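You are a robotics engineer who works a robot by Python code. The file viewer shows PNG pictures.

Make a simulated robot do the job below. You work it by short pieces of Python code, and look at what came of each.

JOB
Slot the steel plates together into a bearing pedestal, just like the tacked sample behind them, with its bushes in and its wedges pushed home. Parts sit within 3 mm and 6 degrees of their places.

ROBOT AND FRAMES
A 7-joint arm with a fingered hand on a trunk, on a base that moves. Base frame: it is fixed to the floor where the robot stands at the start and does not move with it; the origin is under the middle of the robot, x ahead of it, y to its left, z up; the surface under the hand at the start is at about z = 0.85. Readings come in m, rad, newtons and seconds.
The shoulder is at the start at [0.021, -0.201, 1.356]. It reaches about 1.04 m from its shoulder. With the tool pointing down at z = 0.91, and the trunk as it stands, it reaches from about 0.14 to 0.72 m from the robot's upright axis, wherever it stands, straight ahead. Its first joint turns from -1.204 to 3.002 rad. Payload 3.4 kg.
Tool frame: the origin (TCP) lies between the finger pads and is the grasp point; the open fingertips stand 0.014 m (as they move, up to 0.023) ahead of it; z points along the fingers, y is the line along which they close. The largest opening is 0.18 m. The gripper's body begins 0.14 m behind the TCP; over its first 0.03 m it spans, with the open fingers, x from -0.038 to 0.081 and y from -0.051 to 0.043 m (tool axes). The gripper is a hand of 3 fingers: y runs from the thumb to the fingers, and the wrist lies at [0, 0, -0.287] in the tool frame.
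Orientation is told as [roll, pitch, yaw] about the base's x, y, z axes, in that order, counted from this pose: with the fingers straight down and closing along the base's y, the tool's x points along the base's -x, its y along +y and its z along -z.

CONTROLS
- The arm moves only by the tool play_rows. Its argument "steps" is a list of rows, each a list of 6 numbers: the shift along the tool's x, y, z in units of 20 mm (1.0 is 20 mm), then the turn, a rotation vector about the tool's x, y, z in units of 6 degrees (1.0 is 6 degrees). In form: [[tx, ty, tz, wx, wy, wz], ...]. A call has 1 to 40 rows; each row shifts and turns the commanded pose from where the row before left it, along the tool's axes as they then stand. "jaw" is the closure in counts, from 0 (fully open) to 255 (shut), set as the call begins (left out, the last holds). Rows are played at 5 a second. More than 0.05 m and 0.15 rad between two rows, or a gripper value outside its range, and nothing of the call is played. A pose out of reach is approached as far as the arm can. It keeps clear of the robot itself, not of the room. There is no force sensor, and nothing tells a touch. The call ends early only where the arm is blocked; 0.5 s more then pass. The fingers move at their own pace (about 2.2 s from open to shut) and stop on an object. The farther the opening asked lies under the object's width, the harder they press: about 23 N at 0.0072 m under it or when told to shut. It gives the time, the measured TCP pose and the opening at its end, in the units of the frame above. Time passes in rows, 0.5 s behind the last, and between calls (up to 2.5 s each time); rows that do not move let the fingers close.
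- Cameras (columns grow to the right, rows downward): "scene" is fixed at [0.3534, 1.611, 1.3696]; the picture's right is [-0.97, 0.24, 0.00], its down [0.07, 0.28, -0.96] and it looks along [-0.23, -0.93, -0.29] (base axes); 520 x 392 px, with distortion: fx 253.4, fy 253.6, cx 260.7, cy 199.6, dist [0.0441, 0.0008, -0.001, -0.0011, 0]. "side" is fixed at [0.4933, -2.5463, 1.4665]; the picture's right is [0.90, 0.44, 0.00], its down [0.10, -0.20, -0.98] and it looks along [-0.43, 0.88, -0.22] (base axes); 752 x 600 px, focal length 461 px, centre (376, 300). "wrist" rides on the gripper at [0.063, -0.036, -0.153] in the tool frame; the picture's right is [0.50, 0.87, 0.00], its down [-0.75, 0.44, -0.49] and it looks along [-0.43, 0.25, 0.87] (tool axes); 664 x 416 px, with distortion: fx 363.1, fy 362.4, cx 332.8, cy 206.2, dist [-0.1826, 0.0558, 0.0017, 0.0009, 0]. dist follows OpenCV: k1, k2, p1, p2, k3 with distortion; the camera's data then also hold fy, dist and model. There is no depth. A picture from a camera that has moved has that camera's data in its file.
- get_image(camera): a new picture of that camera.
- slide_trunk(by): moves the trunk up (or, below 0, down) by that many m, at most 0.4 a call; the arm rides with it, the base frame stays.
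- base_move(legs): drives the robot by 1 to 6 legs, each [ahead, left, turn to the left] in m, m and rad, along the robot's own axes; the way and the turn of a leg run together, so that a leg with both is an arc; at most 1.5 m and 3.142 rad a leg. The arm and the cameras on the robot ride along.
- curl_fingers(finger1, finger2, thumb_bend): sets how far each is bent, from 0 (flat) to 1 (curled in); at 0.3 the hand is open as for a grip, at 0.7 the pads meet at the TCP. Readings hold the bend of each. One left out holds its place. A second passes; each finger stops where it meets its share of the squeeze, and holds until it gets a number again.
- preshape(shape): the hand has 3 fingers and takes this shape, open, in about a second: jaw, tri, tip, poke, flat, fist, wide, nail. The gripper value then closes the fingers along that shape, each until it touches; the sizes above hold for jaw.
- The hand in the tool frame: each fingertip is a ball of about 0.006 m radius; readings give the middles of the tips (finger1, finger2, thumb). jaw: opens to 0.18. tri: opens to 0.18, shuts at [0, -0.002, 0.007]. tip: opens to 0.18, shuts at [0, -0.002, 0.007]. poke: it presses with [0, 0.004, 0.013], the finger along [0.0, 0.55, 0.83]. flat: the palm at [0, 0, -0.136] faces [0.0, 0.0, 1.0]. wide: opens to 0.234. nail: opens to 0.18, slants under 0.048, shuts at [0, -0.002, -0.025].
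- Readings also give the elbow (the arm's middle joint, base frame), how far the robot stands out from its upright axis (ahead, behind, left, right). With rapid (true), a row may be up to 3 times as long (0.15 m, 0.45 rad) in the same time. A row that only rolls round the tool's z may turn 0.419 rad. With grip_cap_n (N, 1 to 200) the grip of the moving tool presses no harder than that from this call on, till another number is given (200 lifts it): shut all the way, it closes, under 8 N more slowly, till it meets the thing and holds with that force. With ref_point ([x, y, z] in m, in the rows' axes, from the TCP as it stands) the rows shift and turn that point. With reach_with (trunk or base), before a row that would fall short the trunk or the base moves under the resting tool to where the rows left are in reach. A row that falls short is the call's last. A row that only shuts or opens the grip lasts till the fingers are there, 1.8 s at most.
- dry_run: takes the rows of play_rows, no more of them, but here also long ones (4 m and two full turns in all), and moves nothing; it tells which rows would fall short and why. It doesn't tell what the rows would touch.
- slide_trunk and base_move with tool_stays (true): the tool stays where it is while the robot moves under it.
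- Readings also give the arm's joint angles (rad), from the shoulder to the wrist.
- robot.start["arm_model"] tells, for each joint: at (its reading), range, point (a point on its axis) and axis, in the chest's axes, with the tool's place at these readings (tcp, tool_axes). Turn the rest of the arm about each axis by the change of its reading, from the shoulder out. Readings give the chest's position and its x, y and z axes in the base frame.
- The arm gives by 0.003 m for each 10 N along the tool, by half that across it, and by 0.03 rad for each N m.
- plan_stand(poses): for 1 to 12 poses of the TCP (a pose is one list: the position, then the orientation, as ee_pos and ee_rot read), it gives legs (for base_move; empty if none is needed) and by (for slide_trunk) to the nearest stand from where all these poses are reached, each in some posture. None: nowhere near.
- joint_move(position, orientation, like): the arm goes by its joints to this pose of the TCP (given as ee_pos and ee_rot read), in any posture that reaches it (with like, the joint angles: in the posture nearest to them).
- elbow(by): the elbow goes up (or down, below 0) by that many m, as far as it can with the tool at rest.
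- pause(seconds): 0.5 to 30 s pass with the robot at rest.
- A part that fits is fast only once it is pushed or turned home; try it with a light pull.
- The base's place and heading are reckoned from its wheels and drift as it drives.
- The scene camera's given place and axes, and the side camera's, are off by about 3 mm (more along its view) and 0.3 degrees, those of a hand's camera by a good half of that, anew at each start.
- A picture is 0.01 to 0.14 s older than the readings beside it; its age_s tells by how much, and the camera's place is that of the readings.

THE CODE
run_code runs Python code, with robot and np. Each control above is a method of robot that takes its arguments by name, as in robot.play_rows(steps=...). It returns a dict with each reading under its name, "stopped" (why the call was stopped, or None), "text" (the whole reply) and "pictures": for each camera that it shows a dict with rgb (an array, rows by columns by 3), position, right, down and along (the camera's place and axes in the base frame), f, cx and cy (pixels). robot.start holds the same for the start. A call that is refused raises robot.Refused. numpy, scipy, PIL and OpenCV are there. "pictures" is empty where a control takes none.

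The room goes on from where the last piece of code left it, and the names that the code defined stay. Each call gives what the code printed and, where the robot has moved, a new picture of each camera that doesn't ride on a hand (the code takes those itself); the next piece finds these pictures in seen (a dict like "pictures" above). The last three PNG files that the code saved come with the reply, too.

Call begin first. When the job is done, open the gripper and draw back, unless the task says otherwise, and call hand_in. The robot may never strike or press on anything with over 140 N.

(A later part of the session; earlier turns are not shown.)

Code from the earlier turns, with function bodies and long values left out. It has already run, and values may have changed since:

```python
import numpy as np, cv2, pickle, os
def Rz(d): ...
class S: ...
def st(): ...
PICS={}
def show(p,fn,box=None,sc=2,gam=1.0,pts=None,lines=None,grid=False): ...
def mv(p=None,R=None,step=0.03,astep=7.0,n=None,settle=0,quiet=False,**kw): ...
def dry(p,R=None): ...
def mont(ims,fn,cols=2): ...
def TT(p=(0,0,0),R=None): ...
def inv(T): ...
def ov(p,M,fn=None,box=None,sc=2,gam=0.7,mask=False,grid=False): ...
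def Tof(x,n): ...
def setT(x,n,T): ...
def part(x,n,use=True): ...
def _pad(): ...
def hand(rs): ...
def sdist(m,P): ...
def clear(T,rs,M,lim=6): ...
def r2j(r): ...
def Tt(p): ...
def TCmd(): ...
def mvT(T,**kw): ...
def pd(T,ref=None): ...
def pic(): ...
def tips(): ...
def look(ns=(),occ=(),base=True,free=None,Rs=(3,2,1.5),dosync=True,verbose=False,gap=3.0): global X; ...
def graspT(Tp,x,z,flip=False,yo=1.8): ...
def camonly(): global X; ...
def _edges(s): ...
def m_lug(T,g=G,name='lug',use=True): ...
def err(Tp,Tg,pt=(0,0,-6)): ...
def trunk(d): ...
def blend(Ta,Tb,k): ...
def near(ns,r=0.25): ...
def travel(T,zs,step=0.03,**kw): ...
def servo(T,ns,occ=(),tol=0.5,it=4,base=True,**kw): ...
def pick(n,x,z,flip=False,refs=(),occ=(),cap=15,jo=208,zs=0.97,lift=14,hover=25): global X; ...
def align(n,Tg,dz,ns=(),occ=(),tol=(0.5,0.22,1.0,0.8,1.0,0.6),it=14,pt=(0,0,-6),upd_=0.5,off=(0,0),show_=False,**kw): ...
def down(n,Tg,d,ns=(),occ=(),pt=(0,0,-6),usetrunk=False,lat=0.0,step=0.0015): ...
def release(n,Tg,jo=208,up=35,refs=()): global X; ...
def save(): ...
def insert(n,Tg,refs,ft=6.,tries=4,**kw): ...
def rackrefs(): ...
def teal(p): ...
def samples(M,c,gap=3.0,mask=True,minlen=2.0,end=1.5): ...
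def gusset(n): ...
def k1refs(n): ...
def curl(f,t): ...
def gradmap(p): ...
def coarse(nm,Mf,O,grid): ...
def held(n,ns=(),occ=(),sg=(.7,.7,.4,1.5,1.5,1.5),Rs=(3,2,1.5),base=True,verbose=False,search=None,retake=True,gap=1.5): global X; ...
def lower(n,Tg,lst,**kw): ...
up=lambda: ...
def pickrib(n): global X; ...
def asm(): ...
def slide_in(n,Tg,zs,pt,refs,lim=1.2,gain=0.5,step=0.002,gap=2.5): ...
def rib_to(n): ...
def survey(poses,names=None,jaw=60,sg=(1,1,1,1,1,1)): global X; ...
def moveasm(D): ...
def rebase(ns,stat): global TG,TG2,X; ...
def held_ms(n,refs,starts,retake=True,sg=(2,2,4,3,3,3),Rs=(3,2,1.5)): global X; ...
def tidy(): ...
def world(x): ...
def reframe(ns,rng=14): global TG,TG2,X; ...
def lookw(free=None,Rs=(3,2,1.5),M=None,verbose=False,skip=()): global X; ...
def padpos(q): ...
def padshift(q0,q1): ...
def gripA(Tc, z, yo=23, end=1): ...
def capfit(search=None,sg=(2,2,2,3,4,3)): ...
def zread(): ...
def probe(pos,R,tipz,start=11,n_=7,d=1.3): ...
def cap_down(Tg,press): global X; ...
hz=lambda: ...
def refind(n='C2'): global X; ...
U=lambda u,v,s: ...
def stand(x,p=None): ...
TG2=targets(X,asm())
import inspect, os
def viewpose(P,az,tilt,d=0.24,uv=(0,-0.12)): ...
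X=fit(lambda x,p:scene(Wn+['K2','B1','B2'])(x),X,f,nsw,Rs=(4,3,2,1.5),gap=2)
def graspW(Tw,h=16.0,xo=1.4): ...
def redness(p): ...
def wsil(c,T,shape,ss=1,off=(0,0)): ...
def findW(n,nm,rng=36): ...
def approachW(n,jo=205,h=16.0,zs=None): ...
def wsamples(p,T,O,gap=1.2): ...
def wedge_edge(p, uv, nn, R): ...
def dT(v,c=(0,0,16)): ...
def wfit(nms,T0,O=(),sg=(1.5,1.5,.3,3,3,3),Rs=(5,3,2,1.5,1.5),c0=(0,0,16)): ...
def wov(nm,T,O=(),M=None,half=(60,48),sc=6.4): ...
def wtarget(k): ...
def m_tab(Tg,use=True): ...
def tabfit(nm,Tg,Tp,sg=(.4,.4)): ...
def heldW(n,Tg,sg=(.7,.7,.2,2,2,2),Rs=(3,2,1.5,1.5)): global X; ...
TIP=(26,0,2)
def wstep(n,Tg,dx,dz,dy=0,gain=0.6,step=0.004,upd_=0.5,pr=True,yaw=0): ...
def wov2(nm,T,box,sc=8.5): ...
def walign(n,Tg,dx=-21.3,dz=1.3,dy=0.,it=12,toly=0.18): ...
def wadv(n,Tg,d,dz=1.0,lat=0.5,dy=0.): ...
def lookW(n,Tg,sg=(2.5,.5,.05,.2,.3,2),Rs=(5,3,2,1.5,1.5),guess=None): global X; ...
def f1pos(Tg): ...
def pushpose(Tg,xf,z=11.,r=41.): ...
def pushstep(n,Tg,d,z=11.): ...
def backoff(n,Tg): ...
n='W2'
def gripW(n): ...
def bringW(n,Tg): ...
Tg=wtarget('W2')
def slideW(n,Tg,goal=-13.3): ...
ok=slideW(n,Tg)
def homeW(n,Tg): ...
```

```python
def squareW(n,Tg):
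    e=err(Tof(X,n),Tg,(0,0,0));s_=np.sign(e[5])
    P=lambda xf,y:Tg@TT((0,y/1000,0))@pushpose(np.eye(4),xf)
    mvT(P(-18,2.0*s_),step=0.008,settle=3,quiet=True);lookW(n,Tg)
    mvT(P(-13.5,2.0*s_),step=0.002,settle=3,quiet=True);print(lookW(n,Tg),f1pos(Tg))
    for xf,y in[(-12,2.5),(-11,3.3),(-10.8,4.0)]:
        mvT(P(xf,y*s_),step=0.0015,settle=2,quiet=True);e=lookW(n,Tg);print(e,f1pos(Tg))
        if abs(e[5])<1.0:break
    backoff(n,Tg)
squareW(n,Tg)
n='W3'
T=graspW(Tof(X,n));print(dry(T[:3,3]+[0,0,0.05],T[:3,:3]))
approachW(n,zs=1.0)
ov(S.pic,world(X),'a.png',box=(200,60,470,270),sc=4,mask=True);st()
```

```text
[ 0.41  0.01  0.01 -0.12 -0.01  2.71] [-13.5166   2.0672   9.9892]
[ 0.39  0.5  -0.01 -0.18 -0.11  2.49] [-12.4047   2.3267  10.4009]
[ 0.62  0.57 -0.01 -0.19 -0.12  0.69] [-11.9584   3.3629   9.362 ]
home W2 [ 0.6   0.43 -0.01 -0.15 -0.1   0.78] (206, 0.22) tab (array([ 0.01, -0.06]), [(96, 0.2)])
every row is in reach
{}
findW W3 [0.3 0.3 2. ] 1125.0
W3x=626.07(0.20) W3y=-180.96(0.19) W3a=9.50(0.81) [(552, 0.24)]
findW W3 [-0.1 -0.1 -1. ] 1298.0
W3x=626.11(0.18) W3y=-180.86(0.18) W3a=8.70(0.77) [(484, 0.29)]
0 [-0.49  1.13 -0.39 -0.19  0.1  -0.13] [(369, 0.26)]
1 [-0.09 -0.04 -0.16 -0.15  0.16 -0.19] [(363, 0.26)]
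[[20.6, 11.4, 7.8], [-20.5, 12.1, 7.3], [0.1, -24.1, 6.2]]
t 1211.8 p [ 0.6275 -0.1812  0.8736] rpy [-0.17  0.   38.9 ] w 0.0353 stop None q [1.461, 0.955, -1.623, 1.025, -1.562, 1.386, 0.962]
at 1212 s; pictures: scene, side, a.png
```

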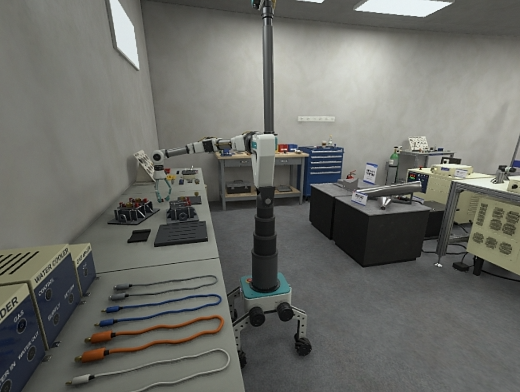

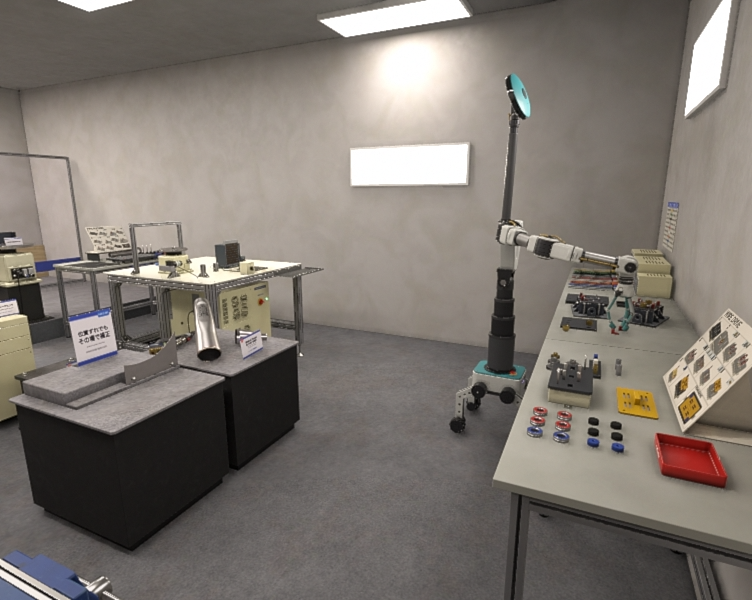

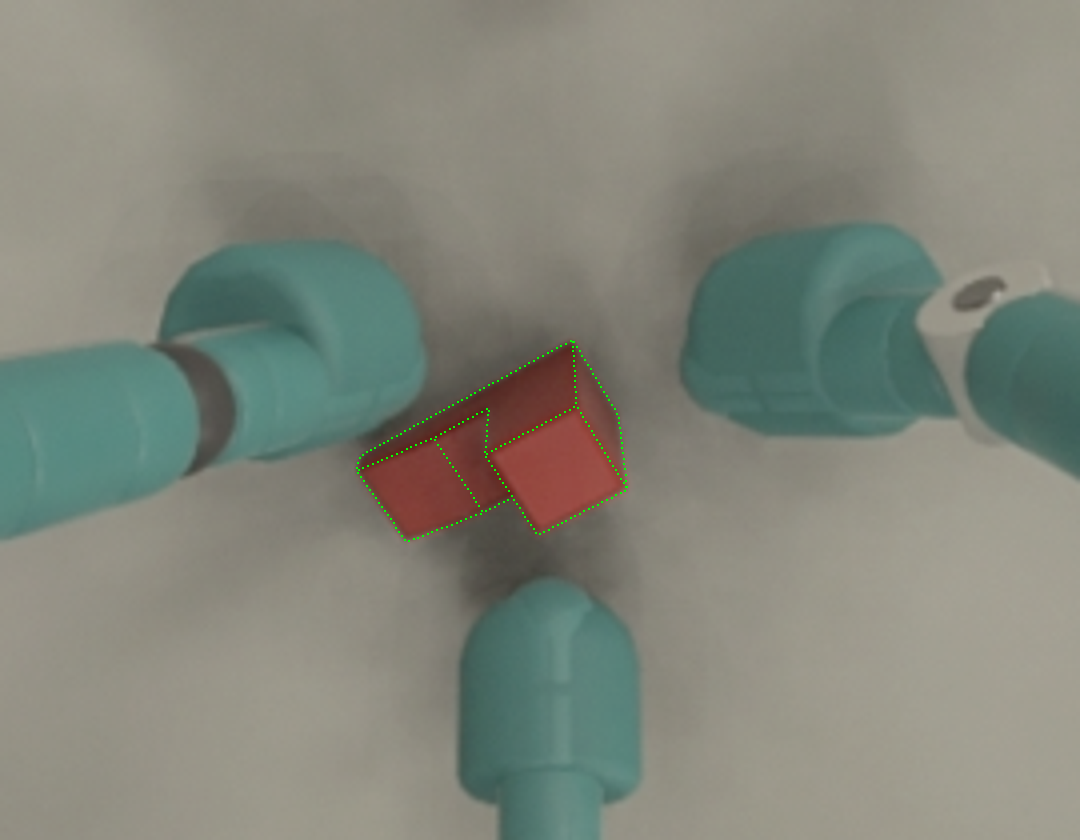

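```python
def gripW2(n):
    g=gripW(n)
    if S.cp[2]<0.885: return False
    for i in range(2):
        mv(settle=5,quiet=True);d=lookw(skip=[n]);Tp=wfit(d,Tt(d)@S.H,sg=(1.5,1.5,.1,3,3,3));print('steady?',S.wv,S.ws);S.H=inv(Tt(d))@Tp
        if np.abs(S.wv).max()<0.6 and S.ws[0]>80: return True
    return False
if gripW2(n):
    Tg=wtarget(n);print(pd(Tg,TG2[n]),pd(Tg))
    ok=bringW(n,Tg)
    wov(S.pic,Tof(X,n),m_tab(Tg,False),M=m_tab(Tg)+part(X,n,False),half=(80,60),sc=6).save('b.png');st()
```

```text
[[10.7, 5.9, 6.6], [-8.8, 5.1, 8.0], [-0.1, -11.8, 6.6]]
gripped [-0.66  0.11 -0.03 -0.62 -0.34 -3.89] (126, 0.27)
lifted [ 0.22  0.11 -0.07 -0.91  1.65 -1.17] (123, 0.26) [[10.0, 6.5, 6.8], [-8.8, 5.1, 8.0], [-0.1, -11.8, 6.6]]
steady? [ 0.03 -0.   -0.01  0.03  0.1   0.04] (123, 0.21)
[-0.1  -0.04  0.    0.    0.    0.01] [ 531.79   94.17  923.58   -0.     -0.   -172.54]
 tip [-24.34  -3.8   27.06   0.88  -0.91  -3.66] tab [ 0.18 -0.05] dH [-0.13 -0.54 -0.    0.82 -0.75 -3.37] (110, 0.23)
 tip [-23.34   0.45   8.3   -0.06  -0.88   0.82] tab [ 0.09 -0.09] dH [-0.12 -0.53  0.   -0.03 -0.91  0.45] (109, 0.2)
 tip [-23.25   0.29   3.48  -0.31  -2.32  -0.74] tab [0.27 0.12] dH [ 0.11 -0.29  0.   -0.22 -2.13 -0.66] (114, 0.17)
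 not aligned [-21.39  -2.15   1.25  -1.12   1.28  -4.02]
t 1244.3 p [0.551  0.092  0.9466] rpy [   0.69    0.11 -122.73] w 0.0097 stop None q [1.532, 0.78, -1.569, 1.599, -1.632, 1.527, -1.754]
at 1244 s; pictures: scene, side, a.png, b.png
```

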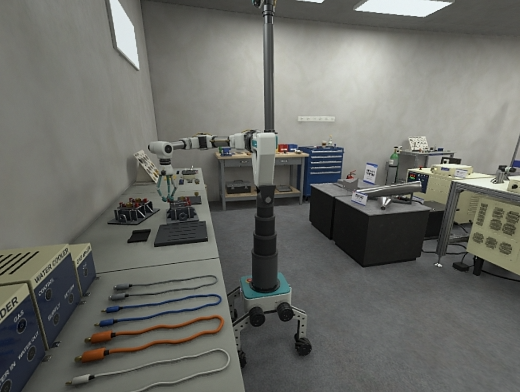

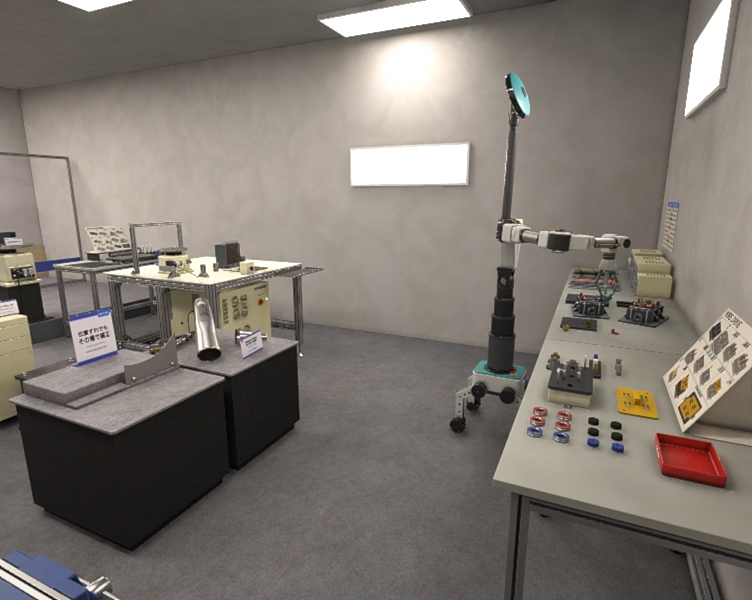

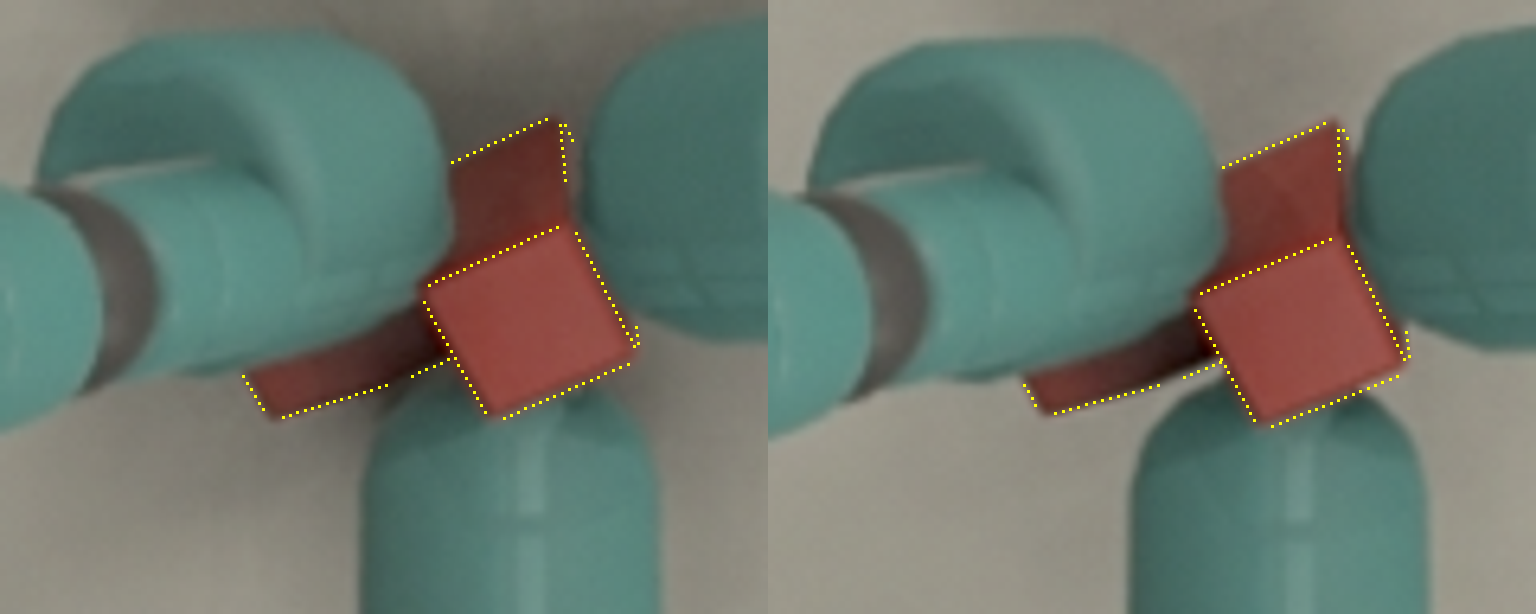

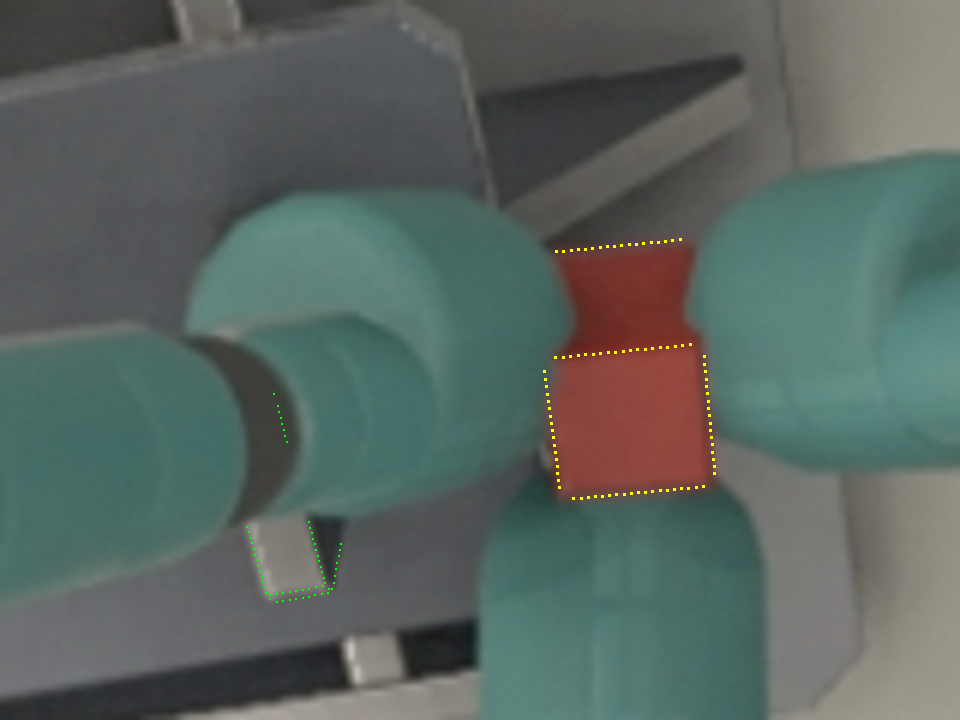

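```python
k=int(S.pic[1:]);box=(275,130,385,220)
mont([show('p%03d'%j,None,box,3.5,0.7) for j in range(k-14,k+1)],'a.png',4)
for j in range(k-14,k+1,2): print(PICS['p%03d'%j]['tips'].round(4).tolist())
print(tips())
for zs in (.1,1.5):
    Tp=wfit(S.pic,Tof(X,n),[],sg=(1,1,zs,3,3,3));print(S.wv,S.ws,S.wsig,err(Tp,Tg,TIP))
```

```text
[[0.0096, 0.0046, 0.0076], [-0.0092, 0.0038, 0.0081], [-0.0001, -0.0118, 0.0066]]
[[0.0111, 0.0048, 0.0071], [-0.0082, 0.0052, 0.0079], [-0.0001, -0.0118, 0.0066]]
[[0.0111, 0.0048, 0.0071], [-0.0085, 0.0044, 0.0071], [-0.0001, -0.0118, 0.0066]]
[[0.0113, 0.006, 0.0071], [-0.0054, 0.0029, 0.006], [-0.0008, -0.0102, 0.0068]]
[[0.0116, 0.0057, 0.0075], [-0.0058, 0.0034, 0.0065], [-0.0004, -0.01, 0.0061]]
[[0.0116, 0.0057, 0.0075], [-0.0058, 0.0034, 0.0065], [-0.0004, -0.01, 0.0061]]
[[0.0116, 0.0057, 0.0075], [-0.0048, 0.0043, 0.0064], [-0.0004, -0.01, 0.0061]]
[[0.0108, 0.0063, 0.006], [-0.0045, 0.0034, 0.0071], [0.0004, -0.0101, 0.0069]]
[[10.8, 6.3, 6.0], [-4.5, 3.4, 7.1], [0.4, -10.1, 6.9]]
[-0.01  0.01 -0.    0.02  0.07 -0.85] (90, 0.11) [0.24 0.08 0.1  0.4  2.31 1.06] [-21.45  -2.52   1.22  -1.11   1.34  -4.88]
[ 0.    0.14 -0.29 -0.03 -0.01 -0.89] (90, 0.1) [0.25 0.39 0.85 0.43 2.31 1.07] [-21.42  -2.42   0.96  -1.16   1.26  -4.91]
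at 1244 s; pictures: a.png
```

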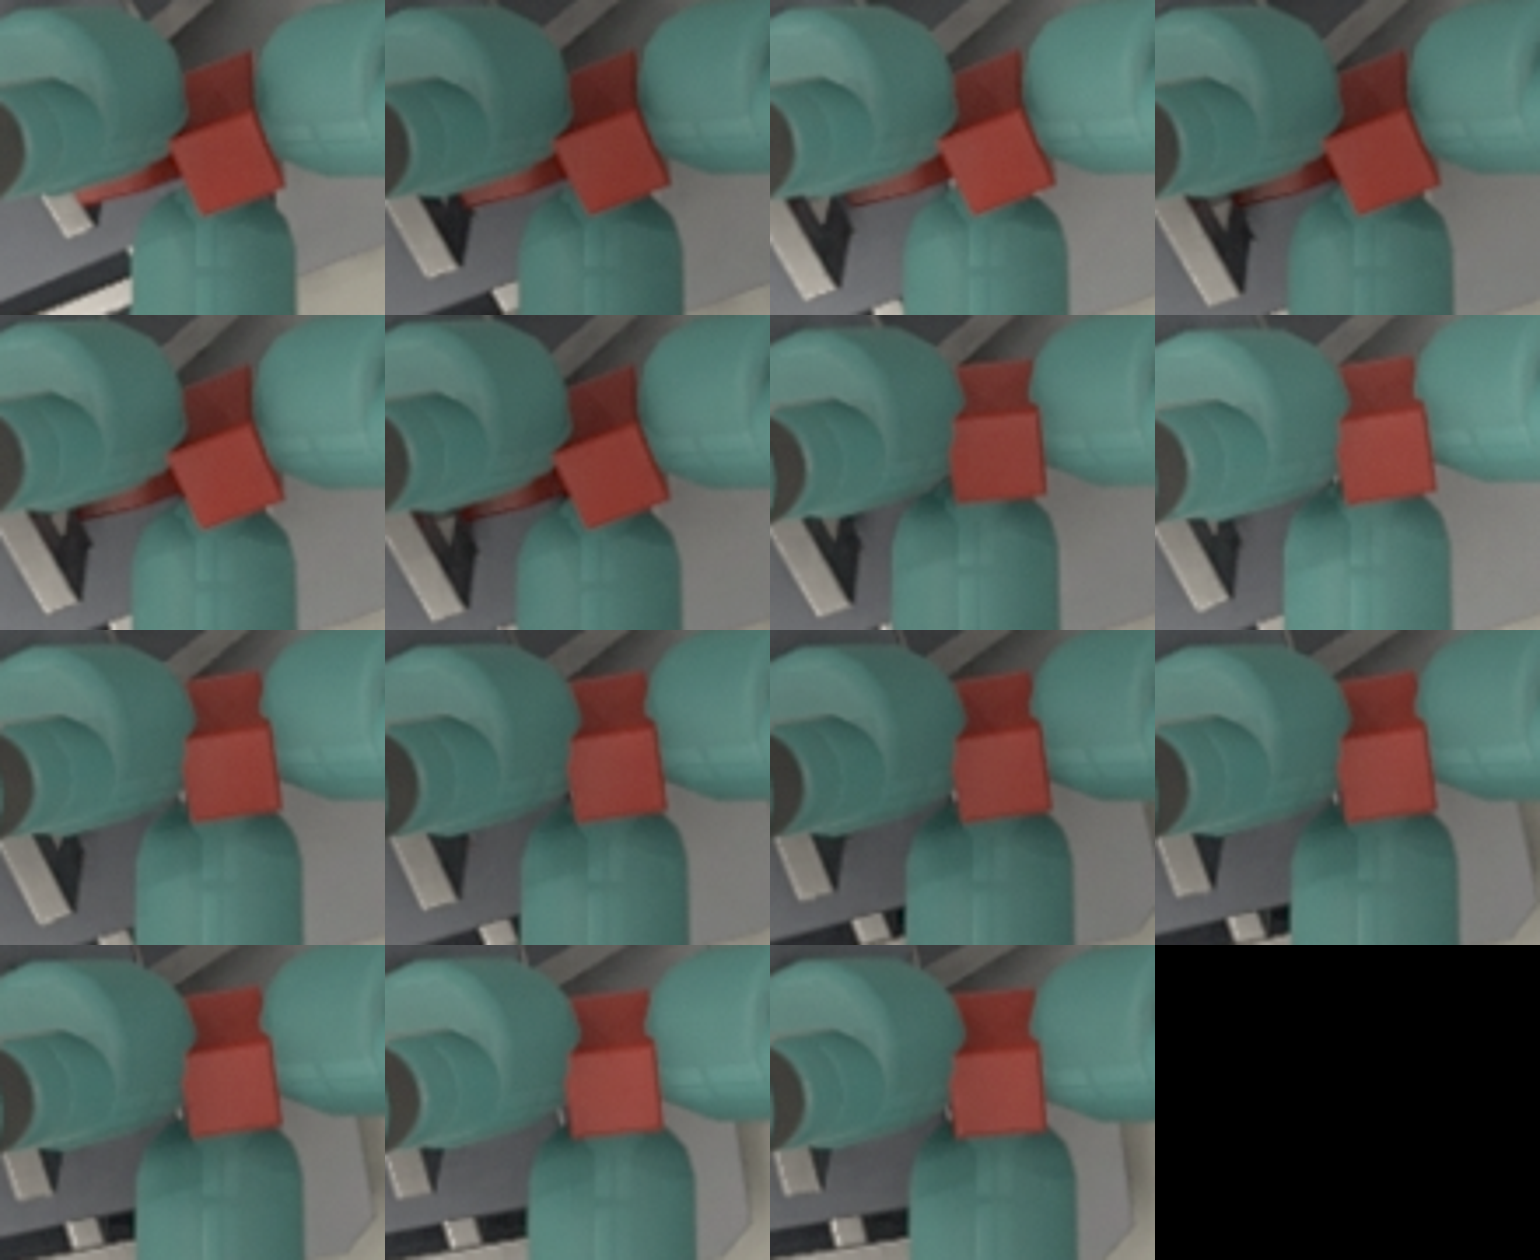

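```python
S.H=inv(Tt(S.pic))@wfit(S.pic,Tof(X,n),[],sg=(1,1,.1,2,1,4))
mv(S.cp-Tg[:3,0]*0.005+[0,0,0.002],step=0.003,quiet=True)
mv(S.cp+[0,0,0.035],step=0.006,quiet=True)
Tb=TT([0.585,-0.085,S.zt],Rz(185))
T=TT((0,0,0.012))@Tb@inv(S.H)
travel(T,0.985,step=0.02)
d=lookw(skip=[n]);Tp=wfit(d,Tt(d)@S.H,sg=(1,1,.1,2,1,4));print(S.wv,S.ws,err(Tp,Tb,(0,0,0)),tips());S.H=inv(Tt(d))@Tp;ims=[wov(d,Tp)]
if S.ws[1]<0.35 and S.ws[0]>60:
    Tb=TT([Tp[0,3],Tp[1,3],S.zt],Rz(np.degrees(np.arctan2(Tp[1,0],Tp[0,0]))))
    for dz in (4,1.5,-0.5):
        mvT(TT((0,0,dz/1000))@Tb@inv(S.H),step=0.002,settle=3,quiet=True)
        d=lookw(skip=[n]);Tp=wfit(d,Tt(d)@S.H,sg=(1,1,.1,2,1,4));print(dz,S.wv,S.ws,err(Tp,Tb,(0,0,0)),S.dev[:3]);ims.append(wov(d,Tp))
mont(ims,'a.png')
```

```text
[ 0.11 -0.05 -0.01 -0.02 -0.12 -0.25] (90, 0.21) [-0.32  0.28 10.78  0.58 -0.56 -0.21] [[10.8, 6.3, 6.0], [-4.5, 3.4, 7.1], [0.4, -10.1, 6.9]]
4 [-0.01 -0.03 -0.01 -0.   -0.11  0.09] (89, 0.18) [ 0.16 -0.43  3.65 -0.3   0.16  0.15] [ 0.09 -0.37  0.36]
1.5 [ 0.05 -0.02 -0.    0.4  -0.18 -0.43] (89, 0.18) [ 0.12  0.13  2.08  0.51 -0.07 -0.4 ] [-0.04 -0.04 -0.59]
-0.5 [ 0.07  0.05 -0.01  1.64 -0.19 -0.53] (89, 0.19) [ 0.06  0.62 -0.11  1.49 -0.61 -0.47] [-0.02  0.3  -0.39]
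at 1255 s; pictures: scene, side, a.png
```

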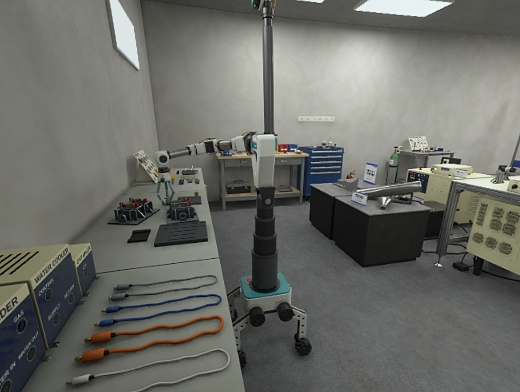

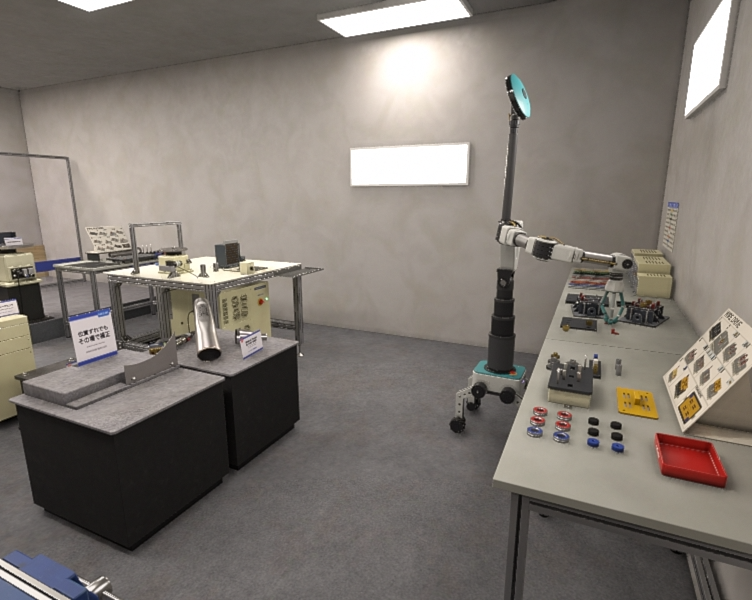

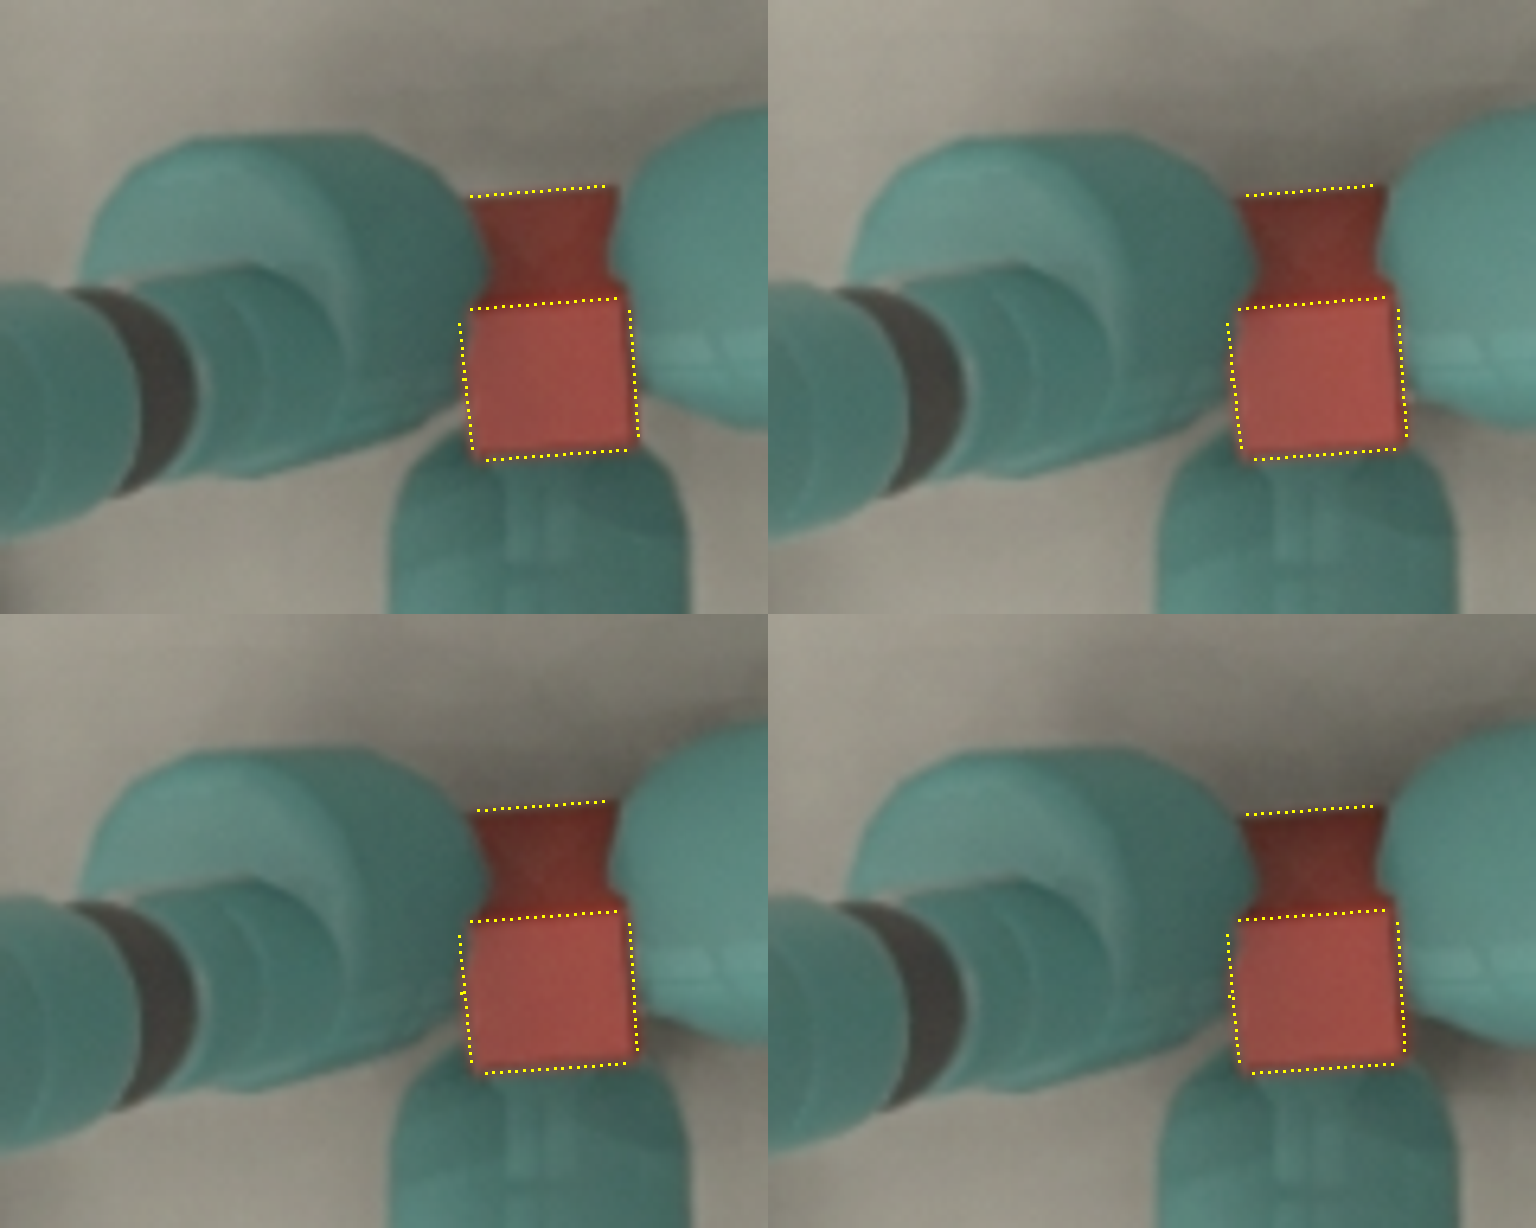

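```python
mv(jaw=205,settle=5,quiet=True)
mv(S.cp+[0,0,0.03],step=0.006,quiet=True)
setT(X,n,Tb)
graspW.__defaults__=(16.0,-2.5)
approachW(n,zs=0.915)
ov(S.pic,world(X),'b.png',box=(200,60,470,270),sc=3,mask=True)
def gripW(n,cap=5):
    T0=Tof(X,n)
    mv(jaw=255,grip_cap_n=cap,settle=14,quiet=True);mv(settle=4,quiet=True);print(tips());c=lookw(skip=[n])
    Tp=wfit(c,T0,sg=(2,2,.1,3,3,4),Rs=(6,4,3,2,1.5,1.5));print('gripped',S.wv,S.ws);S.H=inv(Tt(c))@Tp;ims=[wov(c,Tp)];v=S.wv
    if np.abs(v[3:]).max()>7 or S.ws[1]>0.4 or S.ws[0]<80: mont(ims,'a.png');return False
    mv(S.cp+[0,0,0.015],step=0.004,settle=2,quiet=True);d=lookw(skip=[n])
    Tp=wfit(d,Tt(d)@S.H,sg=(1.5,1.5,.1,3,3,3));print('lifted',S.wv,S.ws,tips());S.H=inv(Tt(d))@Tp;ims.append(wov(d,Tp));mont(ims,'a.png')
    return True
print(gripW2(n),pd(inv(S.H)))
```

```text
{}
findW W3 [-0.5  0.7 -1. ] 966.0
W3x=585.36(0.26) W3y=-84.77(0.21) W3a=-175.50(0.86) [(395, 0.19)]
findW W3 [-0.5 -0.1 -2. ] 1229.0
W3x=585.57(0.18) W3y=-84.75(0.21) W3a=-175.73(0.87) [(397, 0.21)]
0 [-0.03 -0.02  0.11 -0.18  0.28 -0.23] [(384, 0.22)]
[[21.2, 12.2, 7.2], [-20.9, 11.6, 6.1], [-0.4, -23.7, 6.8]]
[[4.0, 1.2, 7.0], [-9.2, 6.2, 7.0], [-0.7, -12.1, 6.1]]
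gripped [3.62 0.69 0.   0.39 0.65 1.5 ] (111, 0.17)
lifted [ 0.03 -0.06 -0.   -0.26  1.2  -0.39] (112, 0.15) [[4.0, 1.2, 7.0], [-9.2, 6.2, 7.0], [-0.7, -12.1, 6.1]]
steady? [ 0.06 -0.08 -0.    0.2   0.03 -0.28] (112, 0.17)
True [ -6.58  -0.38  22.59 -44.43 172.34  -1.35]
at 1273 s; pictures: scene, side, b.png, a.png
```

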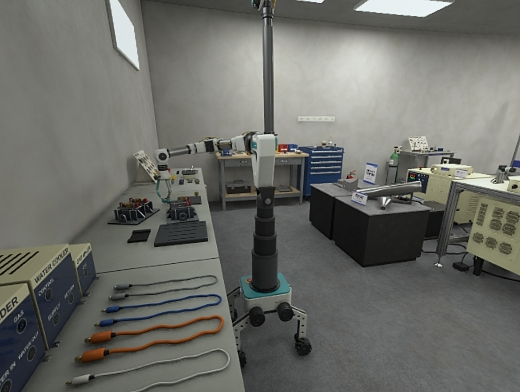

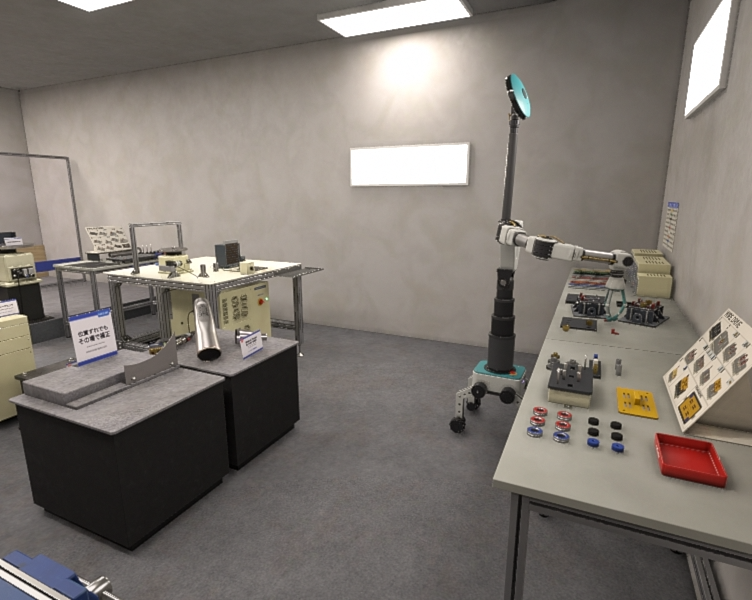

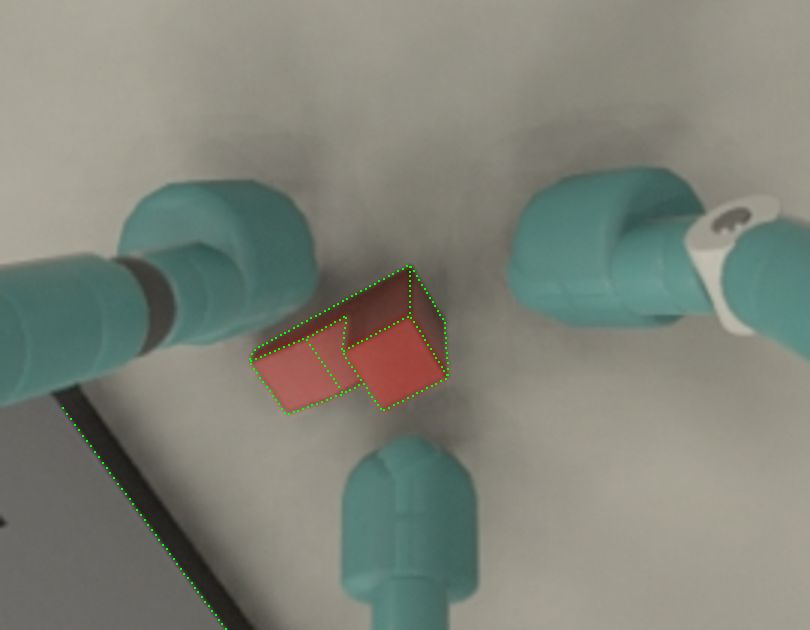

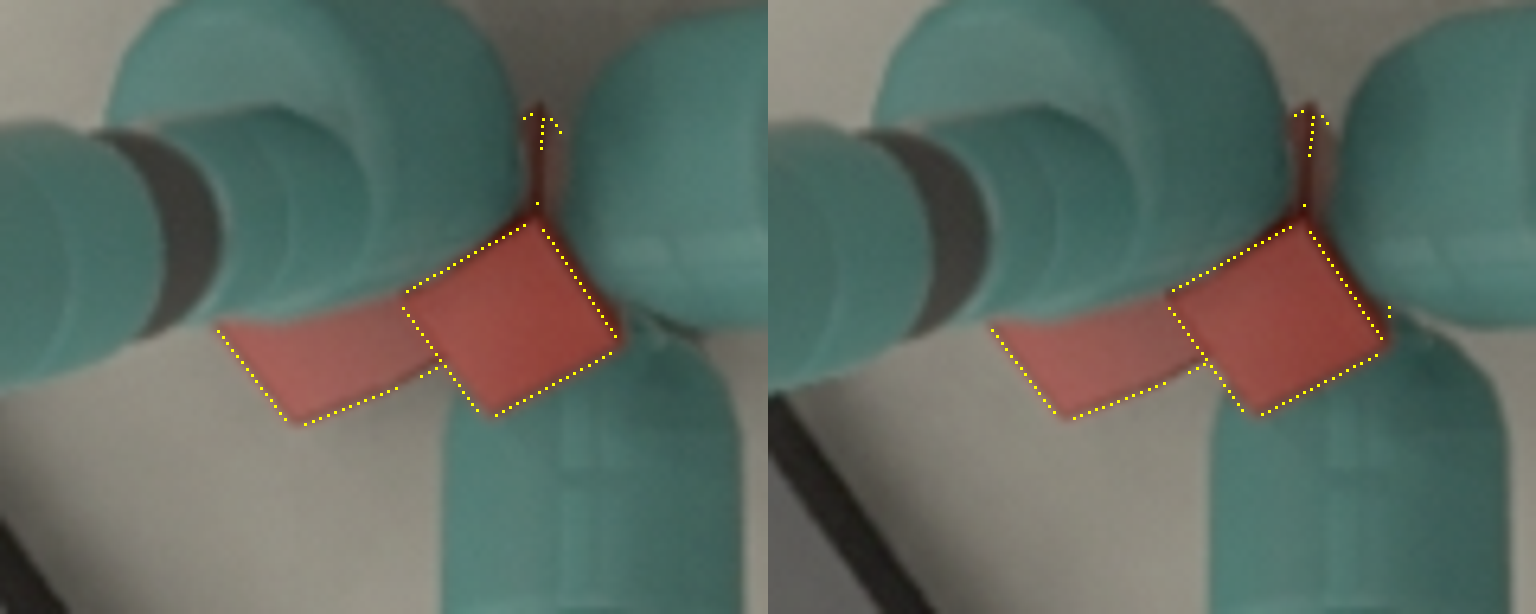

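```python
Tg=wtarget(n)
ok=bringW(n,Tg)
wov(S.pic,Tof(X,n),m_tab(Tg,False),M=m_tab(Tg)+part(X,n,False),half=(80,60),sc=6).save('b.png');st();print(pd(inv(S.H)),tips())
```

```text
tip [-24.49   1.51  24.91  -0.23  -0.05   0.1 ] tab [0.19 0.01] dH [-0.07 -0.05 -0.   -0.18  0.3   0.11] (110, 0.17)
 tip [-24.49  -0.59   7.8   -0.07   0.6    0.13] tab [ 0.07 -0.05] dH [-0.02 -0.02 -0.   -0.06  0.42  0.09] (110, 0.23)
 tip [-22.7   -0.31   2.28   0.43  -0.08   0.23] tab [ 0.11 -0.07] dH [-0.02 -0.02 -0.    0.24  0.18  0.17] (109, 0.14)
 aligned 2 [-21.53  -0.21   1.94   0.1    0.17   0.04] tab [ 0.09 -0.12] dH [ 0.02 -0.02 -0.    0.15  0.09  0.03]
t 1284.3 p [0.559  0.0967 0.9483] rpy [  -1.95   -2.06 -144.16] w 0.0111 stop None q [1.518, 0.737, -1.529, 1.503, -1.593, 1.587, -1.431]
[ -6.62  -0.15  22.53 -43.5  172.    -2.01] [[3.6, 1.6, 4.9], [-9.2, 6.2, 7.0], [-0.1, -13.6, 5.7]]
at 1284 s; pictures: scene, side, b.png
```

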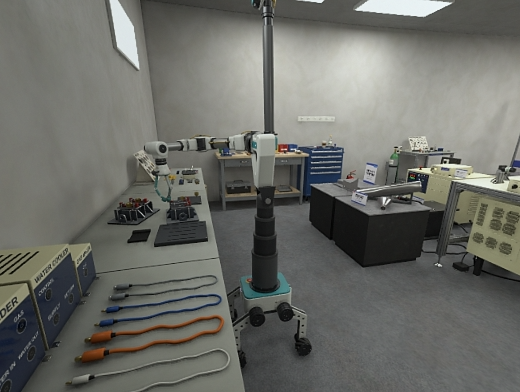

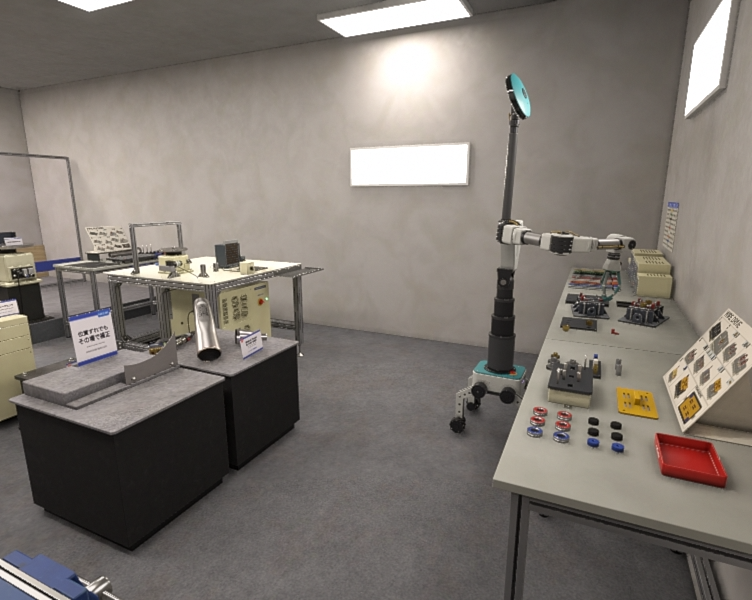

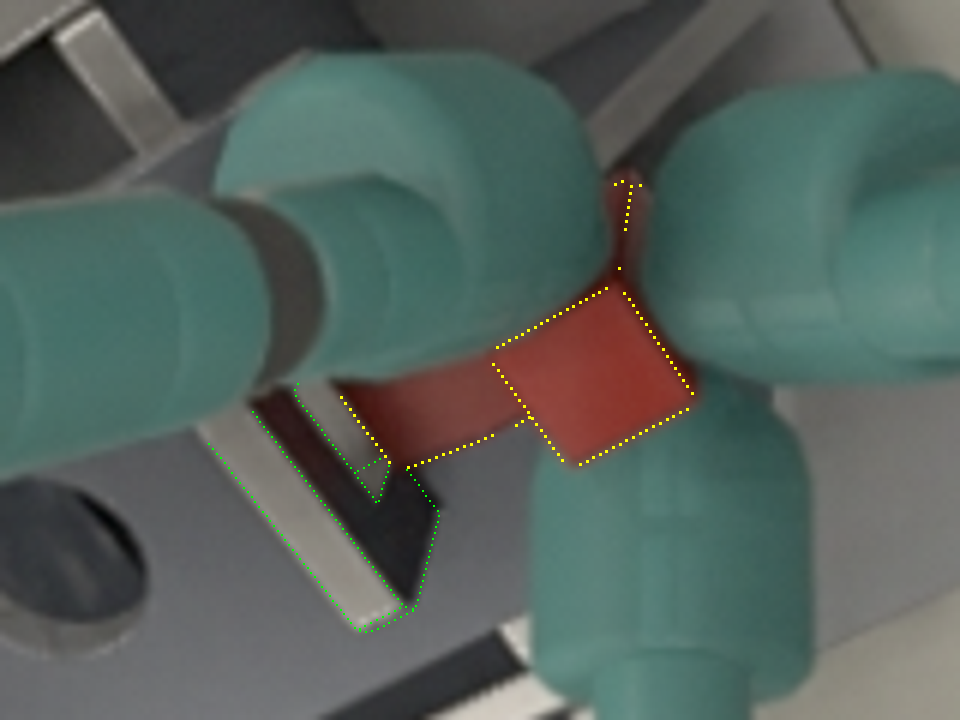

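```python
ok=slideW(n,Tg,goal=-11.0);print(ok,tips())
if ok:
    os.replace('a.png','b.png');print(homeW(n,Tg))
```

```text
adv 2.3 [-19.76   0.03   1.48  -0.03   0.21   0.12] hand [-19.74   0.03   1.55] dH [ 0.01 -0.04 -0.02 -0.04  0.11  0.11] (109, 0.17)
 adv 2.0 [-17.79  -0.54   1.03  -1.14   1.67   0.41] hand [-17.26  -0.26   1.76] dH [-0.13 -0.16 -0.01 -1.17  1.59  0.38] (100, 0.15)
 adv 2.0 [-16.19   0.75   0.57  -0.81   1.51   0.59] hand [-15.73   0.76   1.2 ] dH [-0.11 -0.09 -0.02 -0.77  1.35  0.61] (92, 0.13)
 adv 2.0 [-14.18   0.14  -0.68  -1.19   2.55   0.2 ] hand [-13.36   0.39   0.41] dH [-0.2  -0.03 -0.01 -1.22  2.43  0.21] (96, 0.14)
 adv 2.0 [-11.75  -0.28   0.14  -1.31   2.61  -0.14] hand [-10.94   0.17   1.24] dH [-0.18 -0.04 -0.01 -1.33  2.46 -0.17] (91, 0.14)
True [[3.6, 1.6, 4.9], [-9.2, 6.2, 7.0], [-0.1, -13.6, 5.7]]
released [-11.25  -0.01   0.05   0.08   0.15  -0.34] (174, 0.16)
 push 6 wedge [-7.84  0.01 -0.03 -0.01 -0.1  -0.7 ] hand [-20.8   0.2  11.2] f1 [-20.    0.5  11.1] lag -1.0 (202, 0.14)
 push 4 wedge [-4.75 -0.07 -0.03  0.03 -0.07 -0.7 ] hand [-17.8  -0.   10.5] f1 [-16.9   0.3  10.4] lag -1.0 (207, 0.16)
 push 4 wedge [-1.03  0.06  0.01  0.    0.07 -1.32] hand [-14.   -0.   11.3] f1 [-13.2   0.3  11.3] lag -1.0 (184, 0.12)
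 push 2.033341546665266 wedge [ 0.48  0.18 -0.    0.02 -0.01 -1.57] hand [-11.5   0.5  10.7] f1 [-12.4   0.5  10.5] lag 0.1 (187, 0.16)
 push 1.5 wedge [ 0.67 -0.03 -0.01  0.   -0.08 -0.1 ] hand [-10.2  -0.3  11.3] f1 [-10.8  -0.8  10.5] lag 1.2 (181, 0.13)
home W3 [ 0.68 -0.08 -0.02  0.02 -0.16  0.12] (198, 0.14) tab (array([ 0.14, -0.13]), [(96, 0.26)])
True
at 1303 s; pictures: scene, side, b.png, a.png
```

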